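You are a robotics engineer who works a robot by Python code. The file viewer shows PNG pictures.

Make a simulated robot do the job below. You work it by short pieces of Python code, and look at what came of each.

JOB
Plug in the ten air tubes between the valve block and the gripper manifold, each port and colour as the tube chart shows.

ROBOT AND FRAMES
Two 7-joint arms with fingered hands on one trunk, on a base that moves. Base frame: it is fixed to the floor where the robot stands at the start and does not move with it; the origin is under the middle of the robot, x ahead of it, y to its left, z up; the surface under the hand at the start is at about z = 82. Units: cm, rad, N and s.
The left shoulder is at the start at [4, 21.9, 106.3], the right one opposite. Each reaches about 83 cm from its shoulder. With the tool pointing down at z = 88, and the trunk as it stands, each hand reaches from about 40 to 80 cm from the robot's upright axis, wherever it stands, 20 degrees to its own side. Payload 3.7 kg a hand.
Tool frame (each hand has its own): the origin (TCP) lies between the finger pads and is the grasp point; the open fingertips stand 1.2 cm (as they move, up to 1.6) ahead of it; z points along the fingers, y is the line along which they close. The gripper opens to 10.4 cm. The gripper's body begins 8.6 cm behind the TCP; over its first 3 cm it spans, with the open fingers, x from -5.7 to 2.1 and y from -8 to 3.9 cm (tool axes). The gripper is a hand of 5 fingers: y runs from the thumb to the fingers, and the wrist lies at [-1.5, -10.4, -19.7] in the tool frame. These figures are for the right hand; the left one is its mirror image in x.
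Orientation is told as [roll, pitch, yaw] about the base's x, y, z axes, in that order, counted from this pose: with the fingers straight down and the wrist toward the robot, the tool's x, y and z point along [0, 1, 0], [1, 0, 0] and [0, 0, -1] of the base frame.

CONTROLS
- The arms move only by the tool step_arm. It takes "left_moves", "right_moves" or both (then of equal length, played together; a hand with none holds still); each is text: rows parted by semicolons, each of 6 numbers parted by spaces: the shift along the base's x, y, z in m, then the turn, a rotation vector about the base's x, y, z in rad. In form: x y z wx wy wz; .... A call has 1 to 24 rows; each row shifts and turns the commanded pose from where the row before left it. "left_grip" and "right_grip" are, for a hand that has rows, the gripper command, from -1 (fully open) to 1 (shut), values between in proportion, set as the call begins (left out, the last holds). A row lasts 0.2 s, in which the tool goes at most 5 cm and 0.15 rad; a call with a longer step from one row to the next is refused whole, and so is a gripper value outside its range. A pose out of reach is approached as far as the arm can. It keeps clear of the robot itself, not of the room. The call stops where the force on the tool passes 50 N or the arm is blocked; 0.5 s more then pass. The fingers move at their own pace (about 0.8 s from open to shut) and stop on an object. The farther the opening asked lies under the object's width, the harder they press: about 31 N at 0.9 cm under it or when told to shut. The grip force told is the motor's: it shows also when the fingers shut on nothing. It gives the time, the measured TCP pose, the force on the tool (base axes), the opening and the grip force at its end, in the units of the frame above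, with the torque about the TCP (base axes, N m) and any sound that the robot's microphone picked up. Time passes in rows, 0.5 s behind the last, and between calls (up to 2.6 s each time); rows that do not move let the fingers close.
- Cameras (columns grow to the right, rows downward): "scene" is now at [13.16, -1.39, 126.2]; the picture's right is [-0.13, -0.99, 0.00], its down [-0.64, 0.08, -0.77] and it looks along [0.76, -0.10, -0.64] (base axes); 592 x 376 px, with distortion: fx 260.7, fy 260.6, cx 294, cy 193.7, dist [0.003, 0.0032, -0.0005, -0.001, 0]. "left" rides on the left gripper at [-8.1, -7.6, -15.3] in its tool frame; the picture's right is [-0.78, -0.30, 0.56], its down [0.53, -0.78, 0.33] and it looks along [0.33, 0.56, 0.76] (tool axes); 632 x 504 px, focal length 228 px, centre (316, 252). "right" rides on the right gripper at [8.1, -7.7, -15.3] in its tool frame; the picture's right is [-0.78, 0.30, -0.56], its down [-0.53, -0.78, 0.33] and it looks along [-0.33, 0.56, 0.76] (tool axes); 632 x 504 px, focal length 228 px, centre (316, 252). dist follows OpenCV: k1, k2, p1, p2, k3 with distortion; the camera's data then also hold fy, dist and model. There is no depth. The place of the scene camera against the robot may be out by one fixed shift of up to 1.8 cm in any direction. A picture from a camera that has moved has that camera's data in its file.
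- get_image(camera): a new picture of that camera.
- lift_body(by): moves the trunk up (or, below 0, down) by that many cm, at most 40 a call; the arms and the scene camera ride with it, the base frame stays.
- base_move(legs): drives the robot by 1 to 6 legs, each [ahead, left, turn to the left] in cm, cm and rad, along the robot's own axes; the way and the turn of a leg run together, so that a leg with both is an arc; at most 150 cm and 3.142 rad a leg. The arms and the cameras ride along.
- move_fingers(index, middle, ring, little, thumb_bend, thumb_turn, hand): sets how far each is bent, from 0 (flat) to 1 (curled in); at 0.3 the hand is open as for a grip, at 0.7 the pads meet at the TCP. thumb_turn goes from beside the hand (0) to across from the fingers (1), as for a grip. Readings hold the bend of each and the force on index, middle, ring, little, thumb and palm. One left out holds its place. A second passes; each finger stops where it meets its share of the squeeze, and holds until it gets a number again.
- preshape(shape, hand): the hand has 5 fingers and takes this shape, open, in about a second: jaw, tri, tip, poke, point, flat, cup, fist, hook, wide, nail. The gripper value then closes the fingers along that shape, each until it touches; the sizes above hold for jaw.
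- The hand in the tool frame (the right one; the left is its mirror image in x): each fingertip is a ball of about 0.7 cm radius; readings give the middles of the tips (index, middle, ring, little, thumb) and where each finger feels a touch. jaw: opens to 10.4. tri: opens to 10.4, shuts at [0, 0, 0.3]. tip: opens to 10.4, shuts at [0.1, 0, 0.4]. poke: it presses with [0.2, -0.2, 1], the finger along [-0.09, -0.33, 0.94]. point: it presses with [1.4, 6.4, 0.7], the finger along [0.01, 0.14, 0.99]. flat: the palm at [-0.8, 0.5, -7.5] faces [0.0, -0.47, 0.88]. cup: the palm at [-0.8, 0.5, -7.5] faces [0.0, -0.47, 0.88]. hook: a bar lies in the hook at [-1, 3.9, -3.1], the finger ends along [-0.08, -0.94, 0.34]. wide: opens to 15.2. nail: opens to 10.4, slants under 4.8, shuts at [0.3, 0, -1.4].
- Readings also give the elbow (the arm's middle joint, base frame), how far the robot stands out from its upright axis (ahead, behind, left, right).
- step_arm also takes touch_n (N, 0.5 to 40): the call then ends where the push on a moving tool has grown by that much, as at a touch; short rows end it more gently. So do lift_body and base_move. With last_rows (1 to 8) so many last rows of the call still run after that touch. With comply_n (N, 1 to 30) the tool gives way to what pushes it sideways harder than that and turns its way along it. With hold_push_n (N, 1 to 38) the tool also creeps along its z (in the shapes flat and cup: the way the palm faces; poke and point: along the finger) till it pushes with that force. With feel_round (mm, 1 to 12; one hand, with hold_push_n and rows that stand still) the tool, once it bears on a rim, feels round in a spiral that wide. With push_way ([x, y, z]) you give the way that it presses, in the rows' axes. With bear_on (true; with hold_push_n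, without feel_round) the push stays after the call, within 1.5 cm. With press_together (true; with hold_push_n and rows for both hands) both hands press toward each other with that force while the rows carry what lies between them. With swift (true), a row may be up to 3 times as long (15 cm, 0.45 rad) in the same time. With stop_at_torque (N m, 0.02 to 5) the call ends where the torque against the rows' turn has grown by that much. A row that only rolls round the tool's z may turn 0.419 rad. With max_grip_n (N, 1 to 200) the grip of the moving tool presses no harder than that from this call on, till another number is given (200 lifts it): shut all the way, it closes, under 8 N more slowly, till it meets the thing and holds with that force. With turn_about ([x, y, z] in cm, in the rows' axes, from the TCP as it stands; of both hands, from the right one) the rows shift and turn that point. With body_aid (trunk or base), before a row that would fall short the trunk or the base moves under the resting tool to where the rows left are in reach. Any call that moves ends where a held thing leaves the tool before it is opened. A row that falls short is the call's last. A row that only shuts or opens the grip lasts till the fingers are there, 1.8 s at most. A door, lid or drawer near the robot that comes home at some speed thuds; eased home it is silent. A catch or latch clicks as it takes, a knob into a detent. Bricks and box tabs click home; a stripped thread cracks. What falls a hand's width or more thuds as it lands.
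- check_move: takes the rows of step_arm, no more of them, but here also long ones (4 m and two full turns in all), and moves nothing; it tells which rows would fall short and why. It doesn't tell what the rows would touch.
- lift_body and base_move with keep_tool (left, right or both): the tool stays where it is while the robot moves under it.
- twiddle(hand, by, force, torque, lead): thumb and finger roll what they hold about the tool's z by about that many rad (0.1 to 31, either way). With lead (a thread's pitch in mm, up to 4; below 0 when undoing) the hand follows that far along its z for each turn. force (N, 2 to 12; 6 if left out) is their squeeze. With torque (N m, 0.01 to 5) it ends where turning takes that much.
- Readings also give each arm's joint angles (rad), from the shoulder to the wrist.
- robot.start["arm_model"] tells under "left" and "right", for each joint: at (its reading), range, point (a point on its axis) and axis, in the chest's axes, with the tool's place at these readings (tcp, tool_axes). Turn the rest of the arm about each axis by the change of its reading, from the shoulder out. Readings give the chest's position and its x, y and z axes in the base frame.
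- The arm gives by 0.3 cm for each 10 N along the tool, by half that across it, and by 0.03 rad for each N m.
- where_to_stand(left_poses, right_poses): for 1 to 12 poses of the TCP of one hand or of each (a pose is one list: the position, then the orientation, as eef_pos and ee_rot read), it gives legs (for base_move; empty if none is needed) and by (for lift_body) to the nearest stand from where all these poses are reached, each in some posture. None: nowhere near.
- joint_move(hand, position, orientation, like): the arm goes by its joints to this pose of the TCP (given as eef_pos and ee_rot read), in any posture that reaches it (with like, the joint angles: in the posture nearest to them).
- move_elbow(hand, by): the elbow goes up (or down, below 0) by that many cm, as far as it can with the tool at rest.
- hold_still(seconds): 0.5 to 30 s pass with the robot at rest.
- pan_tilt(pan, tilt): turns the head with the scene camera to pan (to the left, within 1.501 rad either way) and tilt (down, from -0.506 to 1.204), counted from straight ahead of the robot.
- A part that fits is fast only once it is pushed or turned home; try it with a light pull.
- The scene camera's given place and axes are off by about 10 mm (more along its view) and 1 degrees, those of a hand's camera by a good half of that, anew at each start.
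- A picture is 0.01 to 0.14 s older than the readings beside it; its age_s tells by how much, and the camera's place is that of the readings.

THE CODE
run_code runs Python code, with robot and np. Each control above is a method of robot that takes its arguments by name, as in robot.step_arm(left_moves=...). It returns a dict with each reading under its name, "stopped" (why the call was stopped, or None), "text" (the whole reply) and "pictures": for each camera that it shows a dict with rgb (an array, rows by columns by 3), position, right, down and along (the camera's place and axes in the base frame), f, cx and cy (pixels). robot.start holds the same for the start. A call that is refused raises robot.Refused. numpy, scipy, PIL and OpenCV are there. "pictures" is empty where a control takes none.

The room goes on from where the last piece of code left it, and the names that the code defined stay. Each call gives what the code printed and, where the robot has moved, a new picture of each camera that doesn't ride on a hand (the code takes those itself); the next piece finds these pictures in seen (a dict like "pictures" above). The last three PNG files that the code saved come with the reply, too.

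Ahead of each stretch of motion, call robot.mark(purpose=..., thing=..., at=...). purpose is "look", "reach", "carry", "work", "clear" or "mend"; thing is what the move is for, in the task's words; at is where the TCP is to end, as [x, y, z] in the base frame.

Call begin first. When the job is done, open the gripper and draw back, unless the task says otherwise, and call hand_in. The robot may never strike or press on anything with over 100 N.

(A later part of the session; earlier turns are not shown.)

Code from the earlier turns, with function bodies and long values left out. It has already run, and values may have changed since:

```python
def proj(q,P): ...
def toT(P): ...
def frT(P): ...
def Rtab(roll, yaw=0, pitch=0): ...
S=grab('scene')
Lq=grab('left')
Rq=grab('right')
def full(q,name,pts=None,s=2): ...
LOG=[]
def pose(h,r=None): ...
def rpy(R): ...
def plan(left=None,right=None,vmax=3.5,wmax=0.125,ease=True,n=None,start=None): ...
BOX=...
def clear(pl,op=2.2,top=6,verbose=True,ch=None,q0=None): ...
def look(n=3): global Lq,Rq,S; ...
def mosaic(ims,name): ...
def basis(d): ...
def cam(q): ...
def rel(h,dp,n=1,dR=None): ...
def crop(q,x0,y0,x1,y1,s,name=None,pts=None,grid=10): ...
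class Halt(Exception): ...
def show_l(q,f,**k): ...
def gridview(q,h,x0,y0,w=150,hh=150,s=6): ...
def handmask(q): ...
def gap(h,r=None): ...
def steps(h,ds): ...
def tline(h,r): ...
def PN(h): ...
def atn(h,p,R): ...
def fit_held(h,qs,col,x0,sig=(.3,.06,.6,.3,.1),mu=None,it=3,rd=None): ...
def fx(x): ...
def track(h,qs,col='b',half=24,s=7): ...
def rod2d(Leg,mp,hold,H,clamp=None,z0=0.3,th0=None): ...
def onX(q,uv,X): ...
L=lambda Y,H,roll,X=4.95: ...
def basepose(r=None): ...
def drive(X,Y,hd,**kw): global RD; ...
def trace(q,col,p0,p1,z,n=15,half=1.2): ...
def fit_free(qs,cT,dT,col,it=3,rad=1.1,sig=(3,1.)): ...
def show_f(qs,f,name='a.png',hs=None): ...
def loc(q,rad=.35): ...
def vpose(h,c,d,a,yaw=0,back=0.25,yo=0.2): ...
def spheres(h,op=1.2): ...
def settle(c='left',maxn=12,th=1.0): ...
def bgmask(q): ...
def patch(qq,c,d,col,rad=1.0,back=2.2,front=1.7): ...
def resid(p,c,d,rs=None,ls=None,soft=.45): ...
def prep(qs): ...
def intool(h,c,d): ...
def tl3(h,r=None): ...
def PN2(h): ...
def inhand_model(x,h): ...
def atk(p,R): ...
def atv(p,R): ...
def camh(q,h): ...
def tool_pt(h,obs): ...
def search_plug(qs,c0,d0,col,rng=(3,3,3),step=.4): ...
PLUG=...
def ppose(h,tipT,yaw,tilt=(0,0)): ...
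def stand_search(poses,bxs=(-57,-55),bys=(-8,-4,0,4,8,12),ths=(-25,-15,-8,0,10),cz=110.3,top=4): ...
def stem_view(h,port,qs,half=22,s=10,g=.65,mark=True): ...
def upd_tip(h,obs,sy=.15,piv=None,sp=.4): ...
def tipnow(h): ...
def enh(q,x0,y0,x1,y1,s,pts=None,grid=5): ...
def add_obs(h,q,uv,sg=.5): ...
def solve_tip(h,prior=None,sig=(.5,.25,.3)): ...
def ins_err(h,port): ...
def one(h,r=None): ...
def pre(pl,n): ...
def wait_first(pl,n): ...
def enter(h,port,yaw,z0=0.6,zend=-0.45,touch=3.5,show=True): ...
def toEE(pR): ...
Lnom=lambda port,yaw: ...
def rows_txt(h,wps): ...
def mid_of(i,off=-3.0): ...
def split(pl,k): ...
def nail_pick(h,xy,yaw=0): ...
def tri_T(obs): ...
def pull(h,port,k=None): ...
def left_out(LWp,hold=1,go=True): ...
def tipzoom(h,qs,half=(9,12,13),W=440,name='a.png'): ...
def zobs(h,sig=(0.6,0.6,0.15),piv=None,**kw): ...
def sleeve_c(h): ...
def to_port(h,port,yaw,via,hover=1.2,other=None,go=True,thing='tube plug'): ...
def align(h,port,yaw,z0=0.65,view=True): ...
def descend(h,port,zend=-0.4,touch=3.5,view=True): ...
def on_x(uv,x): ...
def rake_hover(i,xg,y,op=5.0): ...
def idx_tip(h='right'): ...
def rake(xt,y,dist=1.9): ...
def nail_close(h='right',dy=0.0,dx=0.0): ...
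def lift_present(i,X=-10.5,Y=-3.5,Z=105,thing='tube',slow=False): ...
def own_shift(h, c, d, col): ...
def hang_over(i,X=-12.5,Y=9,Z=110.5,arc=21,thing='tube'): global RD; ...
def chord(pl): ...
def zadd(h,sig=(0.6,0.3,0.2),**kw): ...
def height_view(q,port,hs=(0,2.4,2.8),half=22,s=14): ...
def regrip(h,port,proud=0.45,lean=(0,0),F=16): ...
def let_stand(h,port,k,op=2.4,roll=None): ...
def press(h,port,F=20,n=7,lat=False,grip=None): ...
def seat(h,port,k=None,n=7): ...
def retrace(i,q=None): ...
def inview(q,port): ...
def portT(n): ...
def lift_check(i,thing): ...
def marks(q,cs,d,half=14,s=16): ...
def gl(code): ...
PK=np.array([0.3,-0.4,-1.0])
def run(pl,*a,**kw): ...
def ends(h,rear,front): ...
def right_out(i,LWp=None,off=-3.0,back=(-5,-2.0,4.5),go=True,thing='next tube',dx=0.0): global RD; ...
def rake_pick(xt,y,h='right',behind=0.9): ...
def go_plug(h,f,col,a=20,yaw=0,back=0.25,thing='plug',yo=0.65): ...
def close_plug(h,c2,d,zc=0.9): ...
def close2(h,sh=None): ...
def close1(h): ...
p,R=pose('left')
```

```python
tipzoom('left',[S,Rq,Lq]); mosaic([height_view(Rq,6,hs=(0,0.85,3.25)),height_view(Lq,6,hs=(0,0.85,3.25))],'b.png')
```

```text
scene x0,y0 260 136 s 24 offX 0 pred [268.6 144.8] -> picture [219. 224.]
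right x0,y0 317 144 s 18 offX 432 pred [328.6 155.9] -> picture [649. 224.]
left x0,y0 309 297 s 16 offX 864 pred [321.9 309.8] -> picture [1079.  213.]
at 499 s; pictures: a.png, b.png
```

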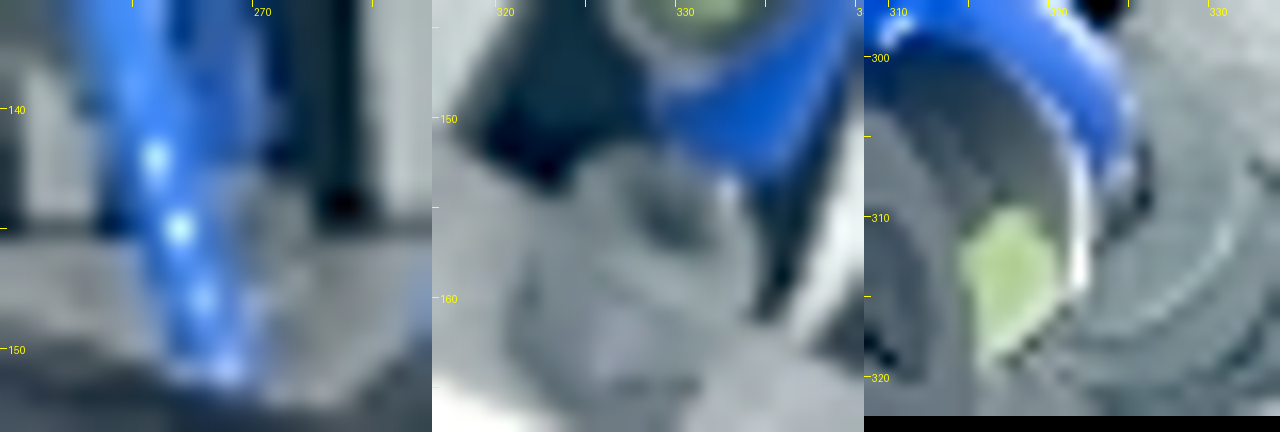

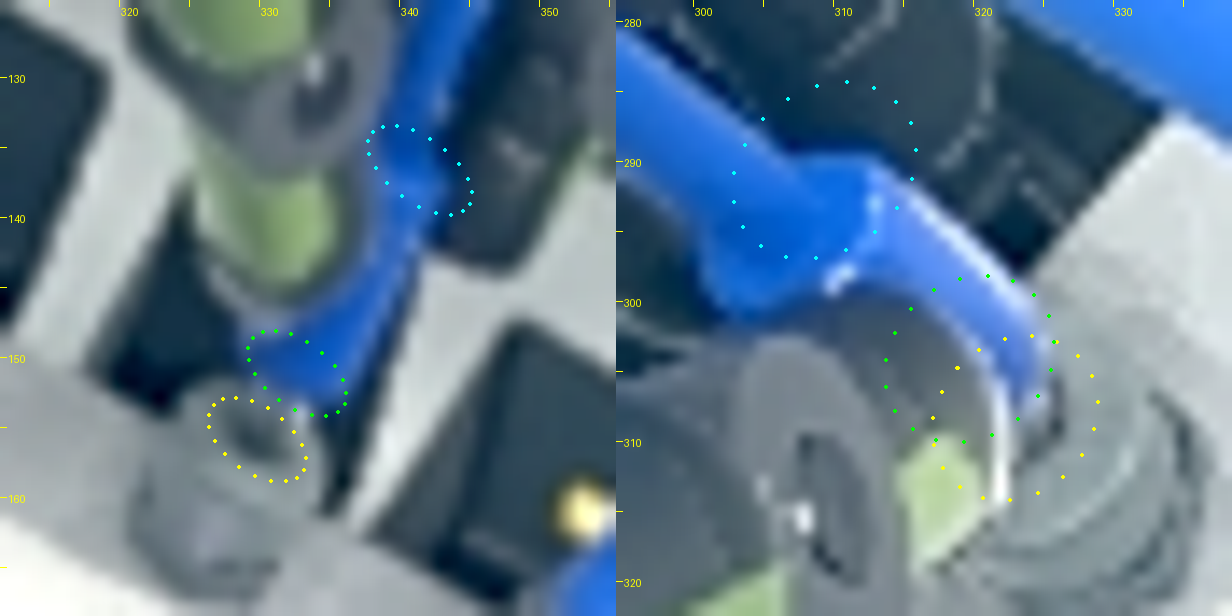

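```python
def on_z(q,uv,z):
    from scipy.optimize import least_squares
    o=least_squares(lambda x: proj(cam(q),frT([x[0],x[1],z]))[0]-np.array(uv),pose('left')[0][:2]); return o.x
P=portT(6)
for hh in (3.15,3.25,3.35): print(hh,on_z(Lq,(306.8,294.7),P[2]+hh)-P[:2])
p,R=pose('left'); print('sleeve',p+R@sleeve_c('left')-P)
```

```text
3.15 [-0.02  0.36]
3.25 [-0.09  0.37]
3.35 [-0.17  0.38]
sleeve [-0.04  0.34  2.96]
at 499 s; pictures: none, as the robot has not moved
```

```python
r=run(steps('left',[[0.02,-0.13,-0.12],[0.02,-0.13,-0.12]]),show=False); one('left',r)
p,R=pose('left'); print('sleeve',p+R@sleeve_c('left')-P)
ok=seat('left',6); print(ok)
```

```text
t499.1 left p [12.94 -1.65 91.37] F [-0.8, 1.9, 4.6] mean None ff [6.0, 4.7, 0.1, 0.0, 8.7, 0.0] stop  {}
sleeve [0.06 0.1  2.66]
t500.8 left p [12.83 -1.55 89.75] F [0.2, 2.1, 13.0] mean [-0.69, 1.3, 9.14] ff [6.3, 7.8, 0.1, 0.0, 10.4, 0.0] stop  {'heard': 'snap'}
err [ 0.02 -0.09 -2.03]
t500.8 gf 12.0 ff [6.3, 7.8, 0.1, 0.0, 10.4, 0.0] tips [[-0.77, 1.11, 0.47], [0.83, 0.82, 0.48], [-0.22, -0.85, 0.23]] touch [[-0.51, 0.74, 0.29], [0.55, 0.5, 0.73], [-0.28, -0.39, 0.31]]
t502.3 left p [12.91 -1.83 90.15] F [-0.3, -0.1, -8.0] mean [0.03, 0.06, -7.31] ff [4.7, 4.3, 0.0, 0.1, 6.4, 0.1] stop  {}
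dz 1.64 rose 0.40
t502.3 gf 7.7 ff [4.7, 4.3, 0.0, 0.1, 6.4, 0.1] tips [[-0.74, 0.85, 0.4], [0.78, 0.97, 0.64], [-0.06, -1.06, 0.13]] touch [[-0.41, 0.68, 0.2], [0.43, 0.46, 0.62], [-0.09, -0.48, 0.33]]
True
at 502 s; pictures: scene, a.png
```

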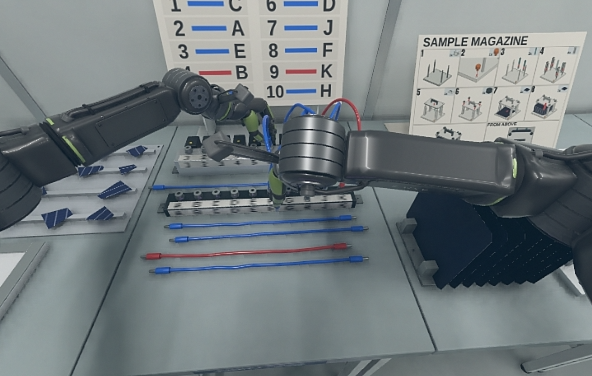

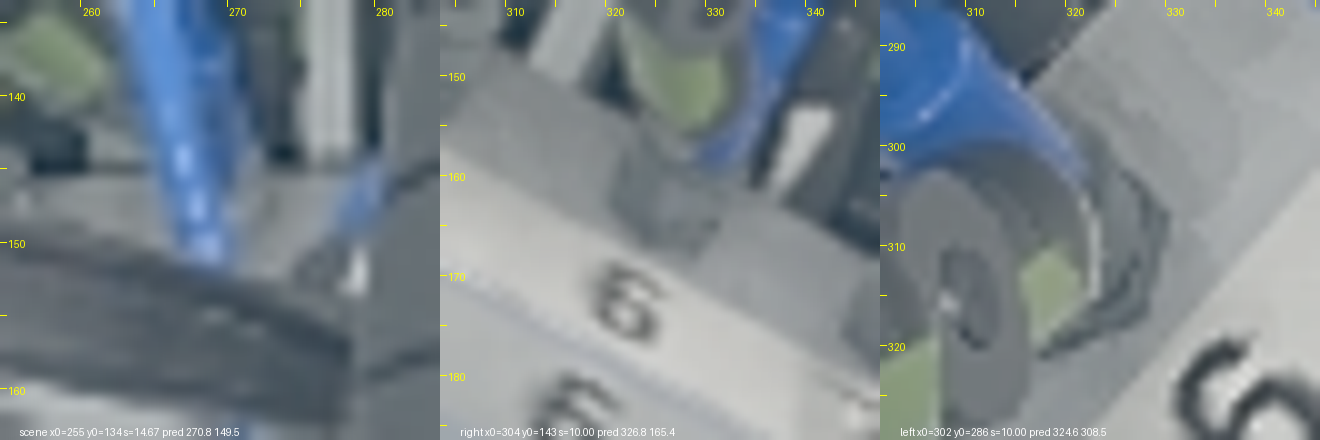

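```python
PD=portT('D')
for yaw in (-20,-12,-28):
    pA=ppose('right',PD+[0,0,0.85],yaw); pB=ppose('right',PD+[0,0,-1.8],yaw)
    for VP in [((-9,25,93.5),Rtab(-4,-20)),((-8,28,93.5),Rtab(-4,-28)),((-8,30,93.5),Rtab(-4,-28)),((-6,28,93.5),Rtab(-8,-28))]:
        VP=(np.array(VP[0],float),VP[1])
        print(yaw,VP[0],rpy(VP[1]))
        pl=plan(left=[VP,VP],right=[pA,pB],n=10)
        pl={h:v[-3:] for h,v in plan(left=[VP],right=[pA],n=10).items()}
        pl={'left':[VP]*3,'right':[pA,pA,pB]}
        clear(pl,top=3)
```

```text
-20 [-9.  25.  93.5] [ -4.   0. -20.]
rows 2 [((0.5, 'ttip', 2), ('r', 'mports')), ((1.4, 'ttip', 2), ('r', 'man')), ((4.9, 'tip2', 2), ('r', 'table'))] LR (6.1, 'imcp/cam', 2) {'left': array([0.  , 0.34]), 'right': array([0.  , 0.19])}
-20 [-8.  28.  93.5] [ -4.   0. -28.]
rows 2 [((0.5, 'ttip', 2), ('r', 'mports')), ((1.4, 'ttip', 2), ('r', 'man')), ((4.9, 'tip2', 2), ('r', 'table'))] LR (8.8, 'imcp/cam', 2) {'left': array([0.  , 0.48]), 'right': array([0.  , 0.19])}
-20 [-8.  30.  93.5] [ -4.   0. -28.]
rows 2 [((0.5, 'ttip', 2), ('r', 'mports')), ((1.4, 'ttip', 2), ('r', 'man')), ((4.9, 'tip2', 2), ('r', 'table'))] LR (10.7, 'imcp/cam', 2) {'left': array([0.  , 0.53]), 'right': array([0.  , 0.19])}
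-20 [-6.  28.  93.5] [ -8.   0. -28.]
rows 2 [((0.5, 'ttip', 2), ('r', 'mports')), ((1.4, 'ttip', 2), ('r', 'man')), ((4.9, 'tip2', 2), ('r', 'table'))] LR (9.8, 'imcp/cam', 2) {'left': array([0. , 0.6]), 'right': array([0.  , 0.19])}
-12 [-9.  25.  93.5] [ -4.   0. -20.]
rows 2 [((0.6, 'itip', 2), ('r', 'mports')), ((1.4, 'ttip', 2), ('r', 'man')), ((4.9, 'tip2', 2), ('r', 'table'))] LR (7.4, 'imcp/cam', 2) {'left': array([0.  , 0.34]), 'right': array([0.  , 0.25])}
-12 [-8.  28.  93.5] [ -4.   0. -28.]
rows 2 [((0.6, 'itip', 2), ('r', 'mports')), ((1.4, 'ttip', 2), ('r', 'man')), ((4.9, 'tip2', 2), ('r', 'table'))] LR (10.1, 'imcp/cam', 2) {'left': array([0.  , 0.48]), 'right': array([0.  , 0.25])}
-12 [-8.  30.  93.5] [ -4.   0. -28.]
rows 2 [((0.6, 'itip', 2), ('r', 'mports')), ((1.4, 'ttip', 2), ('r', 'man')), ((4.9, 'tip2', 2), ('r', 'table'))] LR (12.0, 'imcp/cam', 2) {'left': array([0.  , 0.53]), 'right': array([0.  , 0.25])}
-12 [-6.  28.  93.5] [ -8.   0. -28.]
rows 2 [((0.6, 'itip', 2), ('r', 'mports')), ((1.4, 'ttip', 2), ('r', 'man')), ((4.9, 'tip2', 2), ('r', 'table'))] LR (11.2, 'imcp/cam', 2) {'left': array([0. , 0.6]), 'right': array([0.  , 0.25])}
-28 [-9.  25.  93.5] [ -4.   0. -20.]
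rows 2 [((0.4, 'ttip', 2), ('r', 'mports')), ((1.4, 'ttip', 2), ('r', 'man')), ((4.9, 'tip2', 2), ('r', 'table'))] LR (5.0, 'imcp/cam', 2) {'left': array([0.  , 0.34]), 'right': array([0.  , 0.13])}
-28 [-8.  28.  93.5] [ -4.   0. -28.]
rows 2 [((0.4, 'ttip', 2), ('r', 'mports')), ((1.4, 'ttip', 2), ('r', 'man')), ((4.9, 'tip2', 2), ('r', 'table'))] LR (7.7, 'imcp/cam', 2) {'left': array([0.  , 0.48]), 'right': array([0.  , 0.13])}
-28 [-8.  30.  93.5] [ -4.   0. -28.]
rows 2 [((0.4, 'ttip', 2), ('r', 'mports')), ((1.4, 'ttip', 2), ('r', 'man')), ((4.9, 'tip2', 2), ('r', 'table'))] LR (9.6, 'imcp/cam', 2) {'left': array([0.  , 0.53]), 'right': array([0.  , 0.13])}
-28 [-6.  28.  93.5] [ -8.   0. -28.]
rows 2 [((0.4, 'ttip', 2), ('r', 'mports')), ((1.4, 'ttip', 2), ('r', 'man')), ((4.9, 'tip2', 2), ('r', 'table'))] LR (8.5, 'imcp/cam', 2) {'left': array([0. , 0.6]), 'right': array([0.  , 0.13])}
at 502 s; pictures: none, as the robot has not moved
```

```python
VP=(np.array([-8,27,93.5]),Rtab(-4,-24))
pl=left_out(VP,go=False)
r=left_out(VP)
look(3); prep([S,Lq,Rq]); tipzoom('right',[S,Lq,Rq]); full(S,'b.png',s=2); print(PLUG['right'], sleeve_c('right'))
```

```text
rows 14 [((1.0, 'ttip', 0), ('l', 'vports')), ((1.6, 'ttip', 0), ('l', 'valve')), ((1.7, 'itip', 0), ('l', 'sol'))] LR (7.2, 'cam/imcp', 0) {'left': array([0.  , 0.44]), 'right': array([0.  , 0.63])}
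rows 14 [((1.0, 'ttip', 0), ('l', 'vports')), ((1.6, 'ttip', 0), ('l', 'valve')), ((1.7, 'itip', 0), ('l', 'sol'))] LR (7.2, 'cam/imcp', 0) {'left': array([0.  , 0.44]), 'right': array([0.  , 0.63])}
t506.9 left p [-8.06 27.22 93.89] F [1.3, -0.7, 0.3] mean None ff [0.1, 0.1, 0.0, 0.0, 0.1, 0.0] stop  {}
t506.9 gf 11.4 ff [6.2, 9.0, 0.0, 0.0, 7.8, 0.0] tips [[0.72, 0.54, 0.31], [-0.9, 1.08, 0.45], [0.04, -0.58, 0.15]] touch [[0.57, 0.6, 0.36], [-0.48, 0.79, 0.52], [-0.06, -0.08, 0.23]]
scene x0,y0 270 202 s 24 offX 0 pred [278.7 210.5] -> picture [221. 217.]
left x0,y0 544 32 s 18 offX 432 pred [555.7  43.6] -> picture [651. 218.]
right x0,y0 288 287 s 16 offX 864 pred [301.  300.5] -> picture [1080.  224.]
{'tip': array([-0.61, -0.05,  3.14]), 'd': array([-0.21, -0.11,  0.97]), 'piv': array([-0.03,  0.25,  0.39])} [0.01 0.48 0.37]
at 507 s; pictures: scene, a.png, b.png
```

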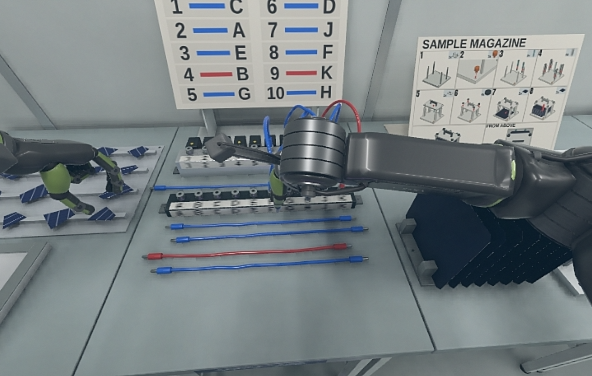

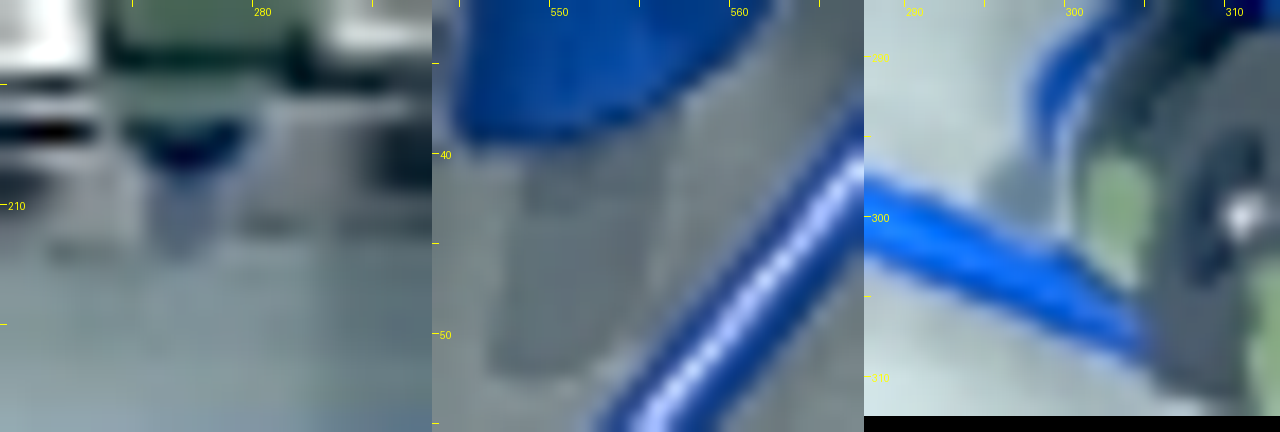

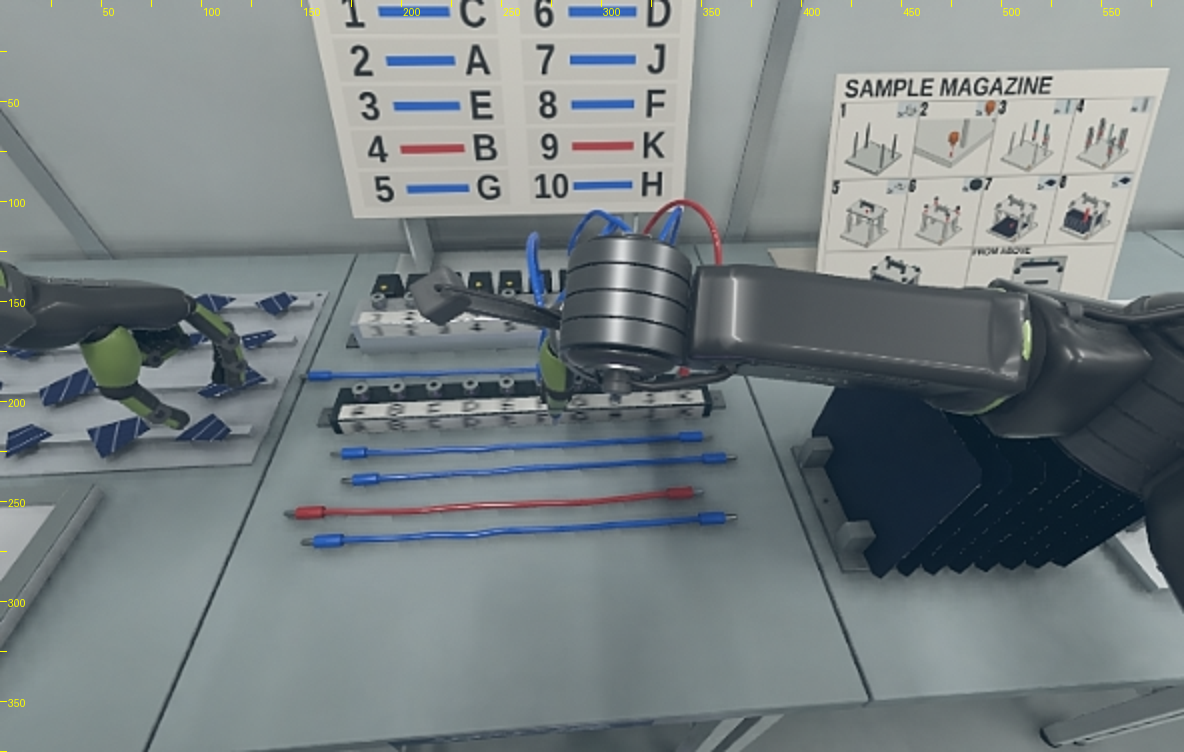

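```python
zobs('right',scene=(182,226,0.4),left=(566,305,0.7),right=(1028,190,0.5))
print(PLUG['right'])
via=[ppose('right',PD+[-3,-1,2.6],-16)]
pl=to_port('right','D',-18,via,hover=0.85,go=False)
```

```text
right tip [-0.39  0.1   3.36] sd [0.05 0.04 0.05] d [-0.13 -0.13  0.98] res [ 1.  -1.2 -0.1 -0.7 -1.1  0.4  0.4  0.3  1.4] | world [-8.2  -3.36 88.19]
{'tip': array([-0.39,  0.1 ,  3.36]), 'd': array([-0.13, -0.13,  0.98]), 'piv': array([0.01, 0.48, 0.37])}
pose [-0.52  6.11 89.96] [  7.59  -7.29 -18.48]
rows 6 [((3.0, 'ttip', 6), ('r', 'mports')), ((4.2, 'ttip', 6), ('r', 'man')), ((5.8, 'elbow', 0), ('r', 'stack'))] LR (7.6, 'imcp/cam', 6) {'left': array([0.  , 0.44]), 'right': array([0.  , 0.16])}
at 507 s; pictures: scene
```

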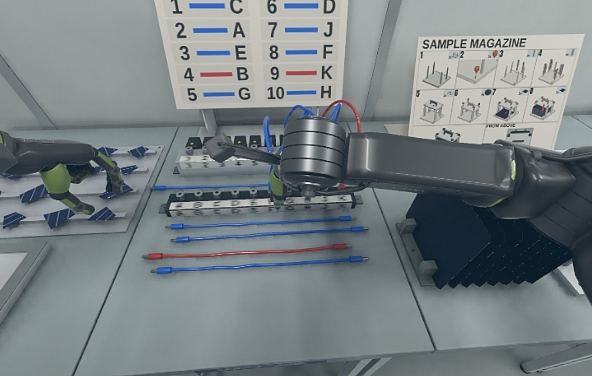

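```python
via=[ppose('right',PD+[-6.5,-2.5,2.7],-12),ppose('right',PD+[-2.2,0,2.2],-17)]
r=to_port('right','D',-18,via,hover=0.85,thing='blue tube plug')
```

```text
pose [-0.52  6.11 89.96] [  7.59  -7.29 -18.48]
rows 6 [((3.0, 'ttip', 6), ('r', 'mports')), ((4.2, 'ttip', 6), ('r', 'man')), ((5.8, 'elbow', 0), ('r', 'stack'))] LR (7.2, 'cam/cam', 4) {'left': array([0.  , 0.44]), 'right': array([0.  , 0.16])}
t508.8 right p [-0.52  6.26 89.87] F [0.5, -0.1, 0.1] mean None ff [6.1, 9.2, 0.0, 0.1, 7.9, 0.1] stop  {}
t508.8 gf 0.0 ff [0.1, 0.1, 0.0, 0.1, 0.1, 0.0] tips [[-0.76, 2.41, 0.41], [0.95, 2.54, 0.43], [0.02, -2.61, 0.22]] touch []
t508.8 gf 11.9 ff [6.1, 9.2, 0.0, 0.1, 7.9, 0.1] tips [[0.72, 0.54, 0.31], [-0.9, 1.08, 0.45], [0.04, -0.58, 0.15]] touch [[0.58, 0.6, 0.3], [-0.52, 0.78, 0.52], [-0.06, -0.07, 0.32]]
err [-0.01  0.16  0.76]
scene x0,y0 225 179 s 24 offX 0 pred [233.7 188.3] -> picture [221. 236.]
left x0,y0 397 119 s 18 offX 432 pred [409.1 131.2] -> picture [658. 228.]
right x0,y0 285 286 s 16 offX 864 pred [297.8 298.6] -> picture [1076.  210.]
at 509 s; pictures: scene, a.png
```

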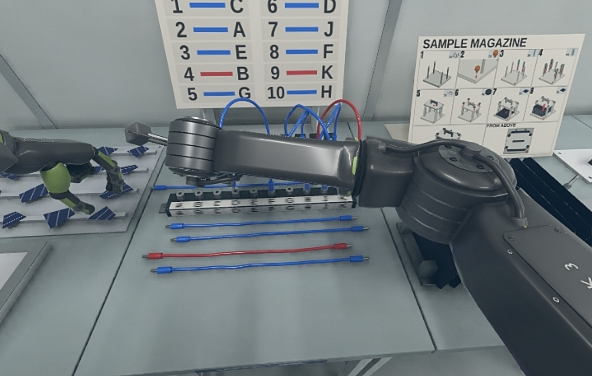

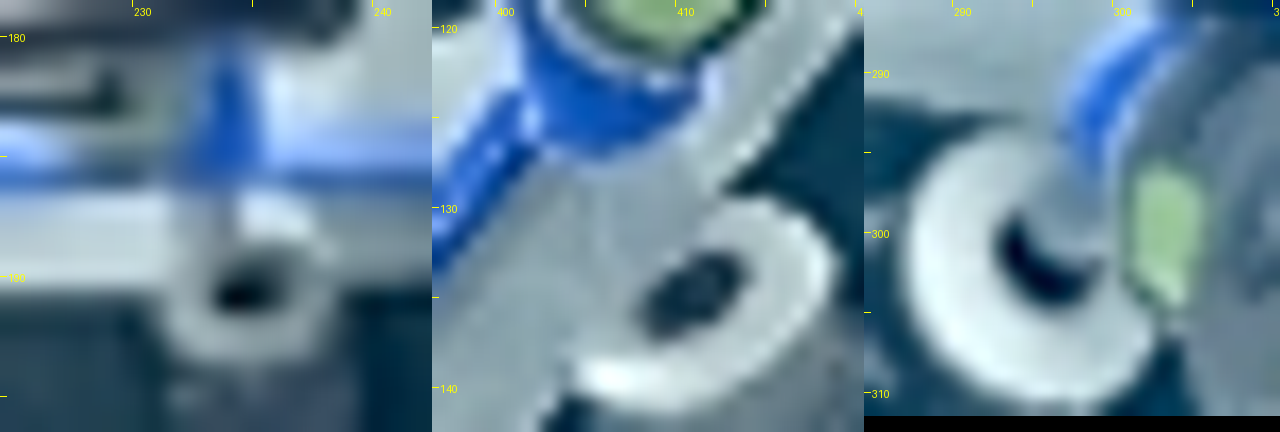

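```python
zobs('right',sig=(0.3,0.3,0.1),scene=(207,230,0.5),left=(650,222,0.7),right=(1073,208,0.35))
print(ins_err('right','D'))
robot.mark(purpose='work',thing='blue tube plug into manifold port D',at=list(frT(pose('right')[0]+[0,-0.15,-2.0])))
r=descend('right','D')
```

```text
right tip [-0.37  0.08  3.29] sd [0.04 0.05 0.08] d [-0.12 -0.14  0.98] res [ 0.8  0.2  0.6  0.1 -0.3 -0.3  0.1 -0.1 -0.7] | world [-0.03  6.18 86.6 ]
[-0.03  0.18  0.82]
t510.8 right p [-0.43  5.97 88.87] F [-0.9, -0.8, 1.3] mean None ff [6.3, 9.4, 0.0, 0.1, 8.1, 0.0] stop stopped in row 6 (right hand): the force on the tool changed {}
err [ 0.06 -0.11 -0.18]
t510.8 gf 11.7 ff [6.3, 9.4, 0.0, 0.1, 8.1, 0.0] tips [[0.72, 0.54, 0.31], [-0.9, 1.08, 0.45], [0.11, -0.66, 0.21]] touch [[0.49, 0.6, 0.28], [-0.52, 0.81, 0.45], [-0.1, -0.13, 0.3]]
at 511 s; pictures: scene, a.png
```

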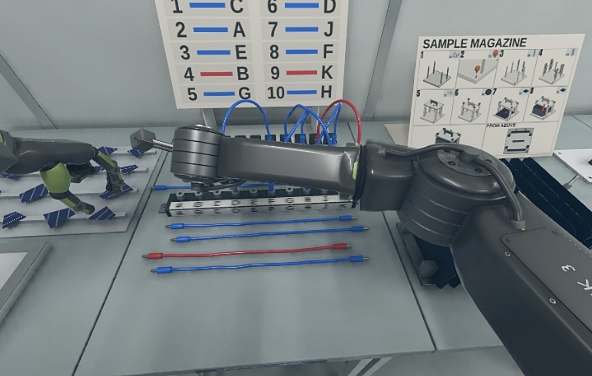

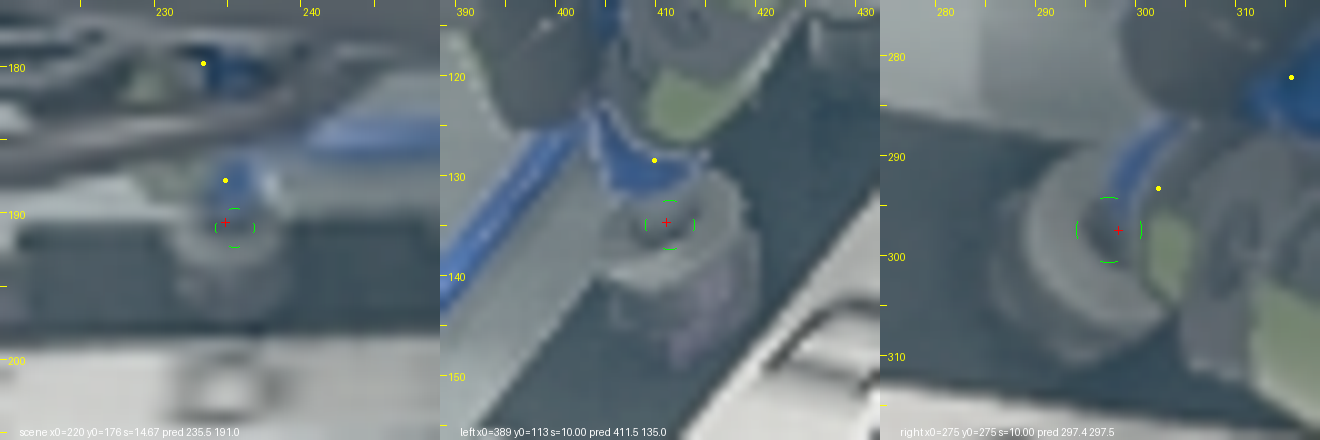

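```python
ok=seat('right','D',k=13.5); print(ok)
```

```text
t512.6 right p [-0.52  6.   87.69] F [-2.4, 1.0, 16.3] mean [-0.58, 0.55, 10.61] ff [7.5, 10.5, 0.0, 0.1, 11.8, 0.0] stop  {'heard': 'snap'}
err [ 0.01 -0.07 -1.35]
t512.6 gf 14.7 ff [7.5, 10.5, 0.0, 0.1, 11.8, 0.0] tips [[0.72, 0.54, 0.31], [-0.9, 1.08, 0.45], [0.05, -0.61, 0.1]] touch [[0.53, 0.68, 0.11], [-0.49, 0.82, 0.56], [0.05, -0.05, 0.12]]
t513.7 right p [-0.49  6.01 87.93] F [-0.4, -0.1, -10.5] mean [-1.1, 0.74, -8.57] ff [6.5, 8.9, 0.1, 0.0, 6.9, 0.0] stop  {}
dz 1.58 rose 0.24
t513.7 gf 11.4 ff [6.5, 8.9, 0.1, 0.0, 6.9, 0.0] tips [[0.88, 0.73, 0.42], [-0.9, 1.08, 0.45], [0.08, -0.65, 0.17]] touch [[0.51, 0.67, 0.14], [-0.46, 0.86, 0.44], [-0.02, 0.04, 0.16]]
True
at 514 s; pictures: scene, a.png
```

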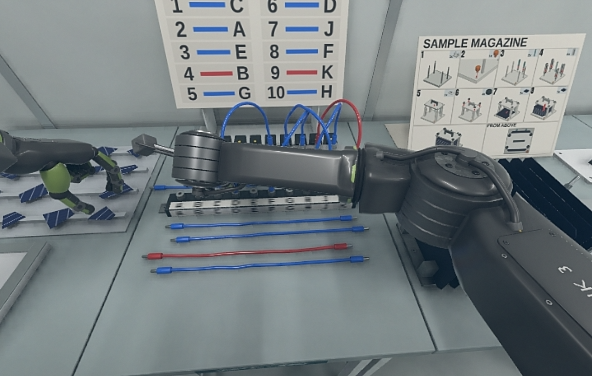

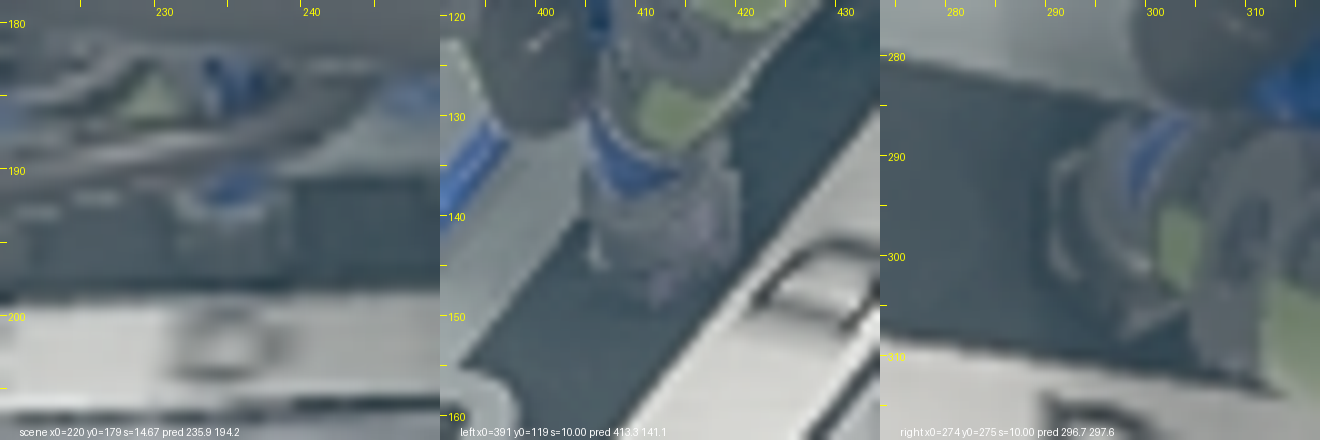

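```python
print(BOX); print(PK)
import re
k=0
for j,t in enumerate(LOG):
    if 'nail' in t: k+=1
print(len(LOG),k)
idx=[j for j,t in enumerate(LOG) if 'nail' in t]
print(idx)
print(LOG[idx[-1]])
```

```text
{'valve': ([9.6, -21, 0], [14.3, 21, 87.0]), 'vports': ([12.2, -19, 0], [13.9, 19, 88.5]), 'sol': ([14.8, -19.6, 0], [19, 19.6, 87.9]), 'man': ([-3.3, -21, 0], [1.5, 21, 84.5]), 'mports': ([-0.8, -19, 0], [0.8, 19, 85.9]), 'chart': ([21.3, -22, 93], [40, 22, 130]), 'stack': ([-24.5, -50, 0], [-5, -30.5, 100]), 'stackfoot': ([-23, -50, 0], [-7, -28, 87]), 'table': ([-33, -100, 0], [40, 100, 82.12]), 'solar': ([-8, 29, 0], [25, 70, 84.5])}
[ 0.3 -0.4 -1. ]
221 77
[22, 42, 43, 44, 45, 46, 47, 48, 49, 50, 51, 52, 53, 54, 55, 56, 57, 58, 59, 60, 61, 62, 83, 84, 85, 86, 87, 88, 89, 90, 91, 92, 93, 94, 113, 114, 115, 116, 117, 118, 119, 120, 121, 122, 123, 124, 125, 126, 127, 128, 129, 157, 158, 159, 160, 161, 162, 163, 164, 165, 166, 185, 186, 187, 188, 189, 190, 191, 192, 193, 194, 195, 196, 197, 198, 199, 200]
time_s: 468.5
left_eef_pos: [54.82, 14.13, 110.53]
left_ee_rot: [0.002, 0.004, 0.137]
left_contact_force: [-0.3, 0.0, 0.4]
left_torque: [0.04, 0.02, -0.02]
left_opening: 0.63
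left_grip_force: 8.7
left_shape: fingers
left_bend: [0.67, 0.68, 1.0, 1.0, 0.68, 1.0]
left_finger forces: [6.0, 4.3, 0.0, 0.0, 7.8, 0.0]
left_fingertips: [[-0.81, 1.11, 0.47], [0.75, 0.79, 0.61], [2.49, -0.57, -6.46], [3.68, -0.65, -6.96], [-0.06, -0.97, 0.21]]
left_touch: [[-0.52, 0.69, 0.35], [0.42, 0.52, 0.69], -, -, [0.04, -0.45, 0.26]]
left_joint angles: [2.061, 0.89, -1.344, 2.169, 1.527, -1.815, 1.398]
left_elbow: [39.29, 41.23, 120.6]
right_eef_pos: [58.91, -8.12, 92.68]
right_ee_rot: [0.211, -0.001, 0.139]
right_contact_force: [-0.3, 0.8, -0.2]
right_torque: [0.01, -0.01, 0.03]
right_opening: 5.01
right_grip_force: 0.0
right_shape: nail
right_bend: [0.58, 0.93, 0.95, 0.96, 0.38, 1.0]
right_finger forces: [0.0, 0.1, 0.0, 0.1, 0.1, 0.1]
right_fingertips: [[0.1, 3.18, -1.27], [-0.94, -0.47, -4.78], [-2.53, -0.67, -5.58], [-3.68, -0.79, -6.24], [0.13, -3.23, -1.29]]
right_joint angles: [1.473, 0.649, -1.41, 2.149, -2.171, 1.36, -1.723]
right_elbow: [43.78, -43.95, 107.72]
right joints allow a turn about the tool's z of: [5.585, -0.873]
trunk travel left (down, up): [-33.9, 13.3]
robot x, y, heading: [15.33, -3.39, -0.036]
stands out: [51.0, 38.0, 52.2, 46.1]
chest position: [15.13, -3.28, 110.06]
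chest axes: [[0.9995, -0.032, -0.0016], [0.032, 0.9995, -0.0005], [0.0016, 0.0005, 1.0]]
head pan, tilt: [0.098, 0.798]
at 514 s; pictures: none, as the robot has not moved
```

```python
def fld(t,k):
    m=re.search('^'+re.escape(k)+r': (.*)$',t,re.M); return m.group(1) if m else ''
for j in idx:
    t=LOG[j]
    for h in ('left','right'):
        if fld(t,h+'_shape')=='nail' and float(fld(t,h+'_grip_force'))>1:
            tp=eval(fld(t,h+'_fingertips'))
            print(j,fld(t,'time_s'),h[0],'z',eval(fld(t,h+'_eef_pos'))[2],'op',fld(t,h+'_opening'),'gf',fld(t,h+'_grip_force'),'ff',fld(t,h+'_finger forces'),tp[0],tp[4],fld(t,h+'_touch'))
print([j for j,t in enumerate(LOG) if 0])
for j in range(0,42):
    t=LOG[j]
    for h in ('left','right'):
        if fld(t,h+'_grip_force') and float(fld(t,h+'_grip_force'))>1:
            print(j,fld(t,'time_s'),h[0],fld(t,h+'_shape'),np.round(toT(eval(fld(t,h+'_eef_pos'))),1),'op',fld(t,h+'_opening'),'gf',fld(t,h+'_grip_force'),fld(t,h+'_touch'))
```

```text
42 77.5 l z 84.29 op 2.42 gf 11.9 ff [0.0, 0.0, 0.0, 0.0, 0.1, 0.0] [-0.34, 1.75, -1.42] [-0.2, -2.0, -1.53] 
45 81.8 l z 82.0 op 0.97 gf 4.7 ff [3.3, 0.1, 0.0, 0.0, 1.0, 0.0] [-0.25, 1.08, -1.3] [-0.22, -1.32, -1.45] [[-0.55, 0.6, -0.77], -, -, -, [-0.31, -0.6, -1.41]]
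46 83.0 l z 81.96 op 0.76 gf 3.3 ff [5.1, 0.0, 0.0, 0.0, 3.3, 0.0] [-0.32, 0.99, -1.42] [-0.23, -1.25, -1.6] [[-0.4, 0.46, -1.02], -, -, -, [-0.26, -0.63, -1.37]]
47 84.2 l z 84.1 op 0.75 gf 3.1 ff [2.4, 0.0, 0.0, 0.1, 2.4, 0.0] [-0.32, 0.99, -1.42] [-0.15, -1.14, -1.62] [[-0.27, 0.45, -1.28], -, -, -, [-0.41, -0.56, -1.39]]
48 85.6 l z 85.96 op 0.74 gf 2.9 ff [1.4, 0.1, 0.0, 0.0, 1.6, 0.1] [-0.32, 0.99, -1.42] [-0.15, -1.14, -1.62] [[0.01, 0.38, -0.78], -, -, -, [0.18, -0.74, -0.82]]
49 87.3 l z 88.15 op 0.59 gf 2.9 ff [2.4, 0.1, 0.1, 0.0, 2.5, 0.0] [-0.4, 0.83, -1.42] [-0.27, -1.15, -1.46] [[0.14, 0.37, -0.79], -, -, -, [0.14, -0.71, -0.77]]
50 89.0 l z 89.41 op 0.02 gf 4.8 ff [0.0, 0.0, 0.1, 0.0, 0.0, 0.0] [-0.4, 0.45, -1.3] [-0.18, -0.81, -1.46] 
54 102.8 r z 81.6 op 0.0 gf 7.3 ff [0.0, 0.1, 0.1, 0.0, 0.1, 0.0] [0.4, 0.3, -1.41] [0.28, -1.23, -1.55] 
55 104.3 r z 83.77 op 0.0 gf 7.3 ff [0.0, 0.0, 0.1, 0.1, 0.0, 0.0] [0.51, 0.26, -1.33] [0.36, -1.02, -1.53] 
56 105.7 r z 89.78 op 0.0 gf 7.1 ff [0.0, 0.1, 0.0, 0.0, 0.0, 0.1] [0.51, 0.26, -1.33] [0.36, -1.02, -1.53] 
57 108.7 r z 100.52 op 0.0 gf 7.4 ff [0.0, 0.0, 0.0, 0.0, 0.0, 0.0] [0.51, 0.26, -1.33] [0.36, -1.02, -1.53] 
58 111.8 r z 100.35 op 0.0 gf 7.1 ff [0.1, 0.0, 0.0, 0.1, 0.1, 0.0] [0.51, 0.26, -1.33] [0.33, -1.07, -1.32] 
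59 114.0 r z 100.46 op 0.0 gf 7.4 ff [0.0, 0.0, 0.0, 0.1, 0.1, 0.0] [0.51, 0.26, -1.33] [0.33, -1.07, -1.32] 
60 116.3 r z 100.48 op 0.0 gf 6.9 ff [0.0, 0.0, 0.0, 0.0, 0.0, 0.0] [0.51, 0.26, -1.33] [0.33, -1.07, -1.32] 
61 119.9 r z 105.52 op 0.0 gf 7.0 ff [0.1, 0.0, 0.0, 0.0, 0.1, 0.0] [0.51, 0.26, -1.33] [0.33, -1.07, -1.32] 
83 182.2 r z 82.27 op 2.52 gf 3.3 ff [0.0, 0.0, 0.1, 0.0, 0.1, 0.0] [0.29, 1.69, -1.27] [0.25, -1.84, -1.48] 
85 186.2 r z 81.46 op 0.01 gf 6.9 ff [0.0, 0.0, 0.0, 0.0, 0.0, 0.0] [0.49, 0.26, -1.4] [0.26, -1.11, -1.43] 
86 187.8 r z 86.02 op 0.01 gf 6.9 ff [0.1, 0.1, 0.0, 0.0, 0.0, 0.0] [0.39, 0.27, -1.26] [0.26, -1.11, -1.43] 
87 190.9 r z 103.63 op 0.01 gf 7.3 ff [0.0, 0.0, 0.0, 0.0, 0.0, 0.1] [0.66, 0.37, -1.33] [0.36, -1.2, -1.35] 
88 197.0 r z 103.58 op 0.01 gf 6.7 ff [0.0, 0.1, 0.0, 0.0, 0.1, 0.1] [0.66, 0.37, -1.33] [0.36, -1.2, -1.35] 
89 201.0 r z 103.6 op 0.01 gf 6.8 ff [0.0, 0.1, 0.0, 0.1, 0.0, 0.1] [0.66, 0.37, -1.33] [0.36, -1.2, -1.35] 
90 202.3 r z 103.6 op 0.01 gf 7.0 ff [0.0, 0.0, 0.0, 0.1, 0.0, 0.0] [0.66, 0.37, -1.33] [0.36, -1.2, -1.35] 
91 203.3 r z 103.59 op 0.01 gf 6.6 ff [0.0, 0.0, 0.0, 0.1, 0.0, 0.1] [0.66, 0.37, -1.33] [0.36, -1.2, -1.35] 
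92 205.0 r z 103.59 op 0.01 gf 7.2 ff [0.0, 0.0, 0.0, 0.1, 0.0, 0.1] [0.66, 0.37, -1.33] [0.36, -1.2, -1.35] 
93 207.3 r z 103.46 op 0.01 gf 7.0 ff [0.1, 0.1, 0.0, 0.0, 0.1, 0.1] [0.66, 0.37, -1.33] [0.36, -1.2, -1.35] 
115 262.0 r z 81.66 op 0.0 gf 6.6 ff [0.0, 0.0, 0.0, 0.0, 0.0, 0.1] [0.56, 0.22, -1.43] [0.29, -1.12, -1.48] 
116 265.4 r z 103.63 op 0.0 gf 7.2 ff [0.1, 0.0, 0.0, 0.0, 0.0, 0.0] [0.56, 0.22, -1.43] [0.22, -0.77, -1.59] 
123 276.1 r z 81.42 op 0.01 gf 7.2 ff [0.0, 0.0, 0.0, 0.0, 0.1, 0.0] [0.44, 0.32, -1.41] [0.19, -1.33, -1.51] 
124 277.4 r z 85.54 op 0.01 gf 7.2 ff [0.1, 0.1, 0.0, 0.0, 0.0, 0.0] [0.39, 0.29, -1.39] [0.22, -1.27, -1.49] 
125 280.4 r z 103.48 op 0.01 gf 7.0 ff [0.0, 0.0, 0.1, 0.0, 0.0, 0.0] [0.39, 0.29, -1.39] [0.22, -1.27, -1.49] 
126 285.2 r z 103.53 op 0.01 gf 6.9 ff [0.1, 0.0, 0.0, 0.0, 0.0, 0.1] [0.39, 0.29, -1.39] [0.22, -1.27, -1.49] 
127 287.1 r z 103.53 op 0.01 gf 7.4 ff [0.0, 0.0, 0.1, 0.0, 0.0, 0.0] [0.39, 0.29, -1.39] [0.22, -1.27, -1.49] 
128 289.2 r z 104.44 op 0.01 gf 6.8 ff [0.1, 0.1, 0.1, 0.1, 0.0, 0.0] [0.39, 0.29, -1.39] [0.22, -1.27, -1.49] 
159 357.6 r z 81.34 op 0.0 gf 7.2 ff [1.7, 0.0, 0.0, 0.1, 0.1, 0.0] [0.41, 0.31, -1.31] [0.34, -1.34, -1.44] [[0.7, 0.74, -0.58], -, -, -, -]
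160 359.3 r z 85.84 op 0.0 gf 7.2 ff [0.1, 0.0, 0.1, 0.0, 0.1, 0.0] [0.4, 0.41, -1.28] [0.34, -1.21, -1.57] 
161 361.8 r z 103.46 op 0.0 gf 7.0 ff [0.1, 0.1, 0.1, 0.0, 0.0, 0.0] [0.4, 0.41, -1.28] [0.34, -1.21, -1.57] 
162 366.8 r z 103.46 op 0.0 gf 7.5 ff [0.1, 0.0, 0.0, 0.1, 0.0, 0.0] [0.4, 0.41, -1.28] [0.34, -1.21, -1.57] 
163 367.3 r z 103.46 op 0.0 gf 6.8 ff [0.0, 0.0, 0.1, 0.1, 0.0, 0.0] [0.4, 0.41, -1.28] [0.34, -1.21, -1.57] 
164 369.5 r z 103.46 op 0.0 gf 7.0 ff [0.0, 0.0, 0.0, 0.1, 0.0, 0.0] [0.4, 0.41, -1.28] [0.34, -1.21, -1.57] 
165 372.1 r z 103.45 op 0.0 gf 7.5 ff [0.0, 0.1, 0.1, 0.0, 0.0, 0.0] [0.4, 0.41, -1.28] [0.34, -1.21, -1.57] 
189 439.3 r z 81.65 op 0.01 gf 6.3 ff [0.0, 0.0, 0.0, 0.0, 0.0, 0.0] [0.55, 0.15, -1.49] [0.31, -1.01, -1.61] 
190 440.6 r z 86.3 op 0.01 gf 7.0 ff [0.1, 0.1, 0.0, 0.0, 0.0, 0.0] [0.49, 0.25, -1.47] [0.4, -0.96, -1.65] 
193 445.1 r z 81.26 op 0.1 gf 7.2 ff [2.6, 0.0, 0.1, 0.0, 0.0, 0.0] [0.44, 0.37, -1.37] [0.23, -1.26, -1.49] [[0.85, 0.66, -0.73], -, -, -, -]
194 446.5 r z 85.67 op 0.04 gf 6.5 ff [0.1, 0.0, 0.0, 0.0, 0.1, 0.1] [0.44, 0.37, -1.37] [0.23, -1.26, -1.49] 
195 448.9 r z 103.64 op 0.03 gf 7.1 ff [0.1, 0.1, 0.0, 0.0, 0.1, 0.0] [0.44, 0.37, -1.37] [0.23, -1.26, -1.49] 
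196 451.5 r z 103.64 op 0.03 gf 7.4 ff [0.0, 0.0, 0.0, 0.1, 0.1, 0.0] [0.44, 0.37, -1.37] [0.23, -1.26, -1.49] 
197 457.8 r z 103.63 op 0.03 gf 7.1 ff [0.0, 0.0, 0.0, 0.0, 0.1, 0.0] [0.44, 0.37, -1.37] [0.23, -1.26, -1.49] 
198 460.3 r z 103.64 op 0.03 gf 6.5 ff [0.1, 0.0, 0.1, 0.0, 0.0, 0.0] [0.44, 0.37, -1.37] [0.23, -1.26, -1.49] 
199 465.4 r z 103.42 op 0.03 gf 6.4 ff [0.1, 0.0, 0.0, 0.0, 0.0, 0.0] [0.44, 0.37, -1.37] [0.23, -1.26, -1.49] 
[]
6 16.5 l tip [ 5.5 20.8 83.6] op 0.1 gf 12.0 [[-0.18, -0.01, 0.43], -, -, -, [0.12, -0.36, 0.71]]
10 20.5 l tip [ 5.  20.9 83.6] op 1.54 gf 4.7 [[-0.21, 0.26, 0.55], -, -, -, [-0.32, -0.44, 0.72]]
14 24.9 l tip [ 4.9 20.9 83.2] op 0.41 gf 5.7 [[-0.19, 0.89, 0.8], -, -, -, [-0.16, -0.52, 0.52]]
15 26.2 l tip [ 4.8 20.5 86.3] op 0.67 gf 2.9 [[-0.13, 0.51, 0.45], -, -, -, [-0.1, -0.59, 0.43]]
16 27.6 l tip [ 4.8 20.6 86.3] op 0.0 gf 9.2 
17 29.7 l tip [ 4.8 19.  89.7] op 0.0 gf 17.8 
18 32.5 l tip [ 4.8 19.  89.6] op 0.0 gf 18.3 
19 33.4 l tip [ 4.8 19.1 89.7] op 0.0 gf 17.9 
19 33.4 r tip [  5.7 -14.5  83.6] op 1.21 gf 8.6 [[0.42, 0.16, 0.34], -, -, -, [0.28, -0.47, 0.46]]
20 34.1 l tip [ 4.8 19.  89.6] op 0.0 gf 18.0 
20 34.1 r tip [  5.5 -14.5  83.7] op 0.86 gf 5.0 [[0.42, 0.1, 0.46], -, -, -, [0.2, -0.41, 0.52]]
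21 35.1 l tip [ 4.8 19.  89.6] op 0.0 gf 18.2 
21 35.1 r tip [  5.5 -14.5  84.6] op 0.04 gf 4.0 
22 39.0 r tip [  5.5 -14.5  84.6] op 0.04 gf 6.3 
25 45.0 r tip [  5.2 -14.   83.3] op 0.24 gf 5.0 [[0.25, 1.18, 1.04], -, -, -, [0.04, -0.44, 0.51]]
26 46.3 r tip [  5.1 -13.9  86.2] op 0.29 gf 3.1 
29 51.8 r tip [  5.2 -14.3  83.1] op 0.69 gf 2.6 [[0.24, 0.74, 0.72], -, -, -, [0.06, -0.63, 0.38]]
30 53.4 r tip [  5.1 -14.1  87. ] op 0.51 gf 2.7 [[0.15, 0.53, 0.46], -, -, -, [0.06, -0.57, 0.47]]
31 54.9 l tip [ 4.9 20.  88.6] op 1.78 gf 7.3 
31 54.9 r tip [  5.  -13.9  88.1] op 0.0 gf 4.9 
34 60.5 l tip [ 4.8 21.1 83.2] op 0.5 gf 5.8 [[-0.22, 0.7, 0.78], -, -, -, [-0.16, -0.68, 0.44]]
35 62.1 l tip [ 4.9 21.2 84.2] op 0.0 gf 3.9 
38 66.1 l tip [ 5.  20.8 83.2] op 0.8 gf 3.6 [[-0.11, 0.87, 0.74], -, -, -, [-0.06, -0.52, 0.31]]
39 67.5 l tip [ 4.8 25.5 83. ] op 0.53 gf 2.9 [[-0.19, 0.61, 0.54], -, -, -, [-0.07, -0.45, 0.35]]
40 68.4 l tip [ 4.8 25.7 83.8] op 0.56 gf 3.2 [[-0.26, 0.53, 0.58], -, -, -, [-0.17, -0.43, 0.51]]
41 74.7 l tip [ 5.  25.1 86. ] op 0.0 gf 3.6
at 514 s; pictures: none, as the robot has not moved
```

```python
look(4); prep([S,Lq,Rq]); full(Lq,'a.png',s=2)
```

```text
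at 514 s; pictures: a.png
```

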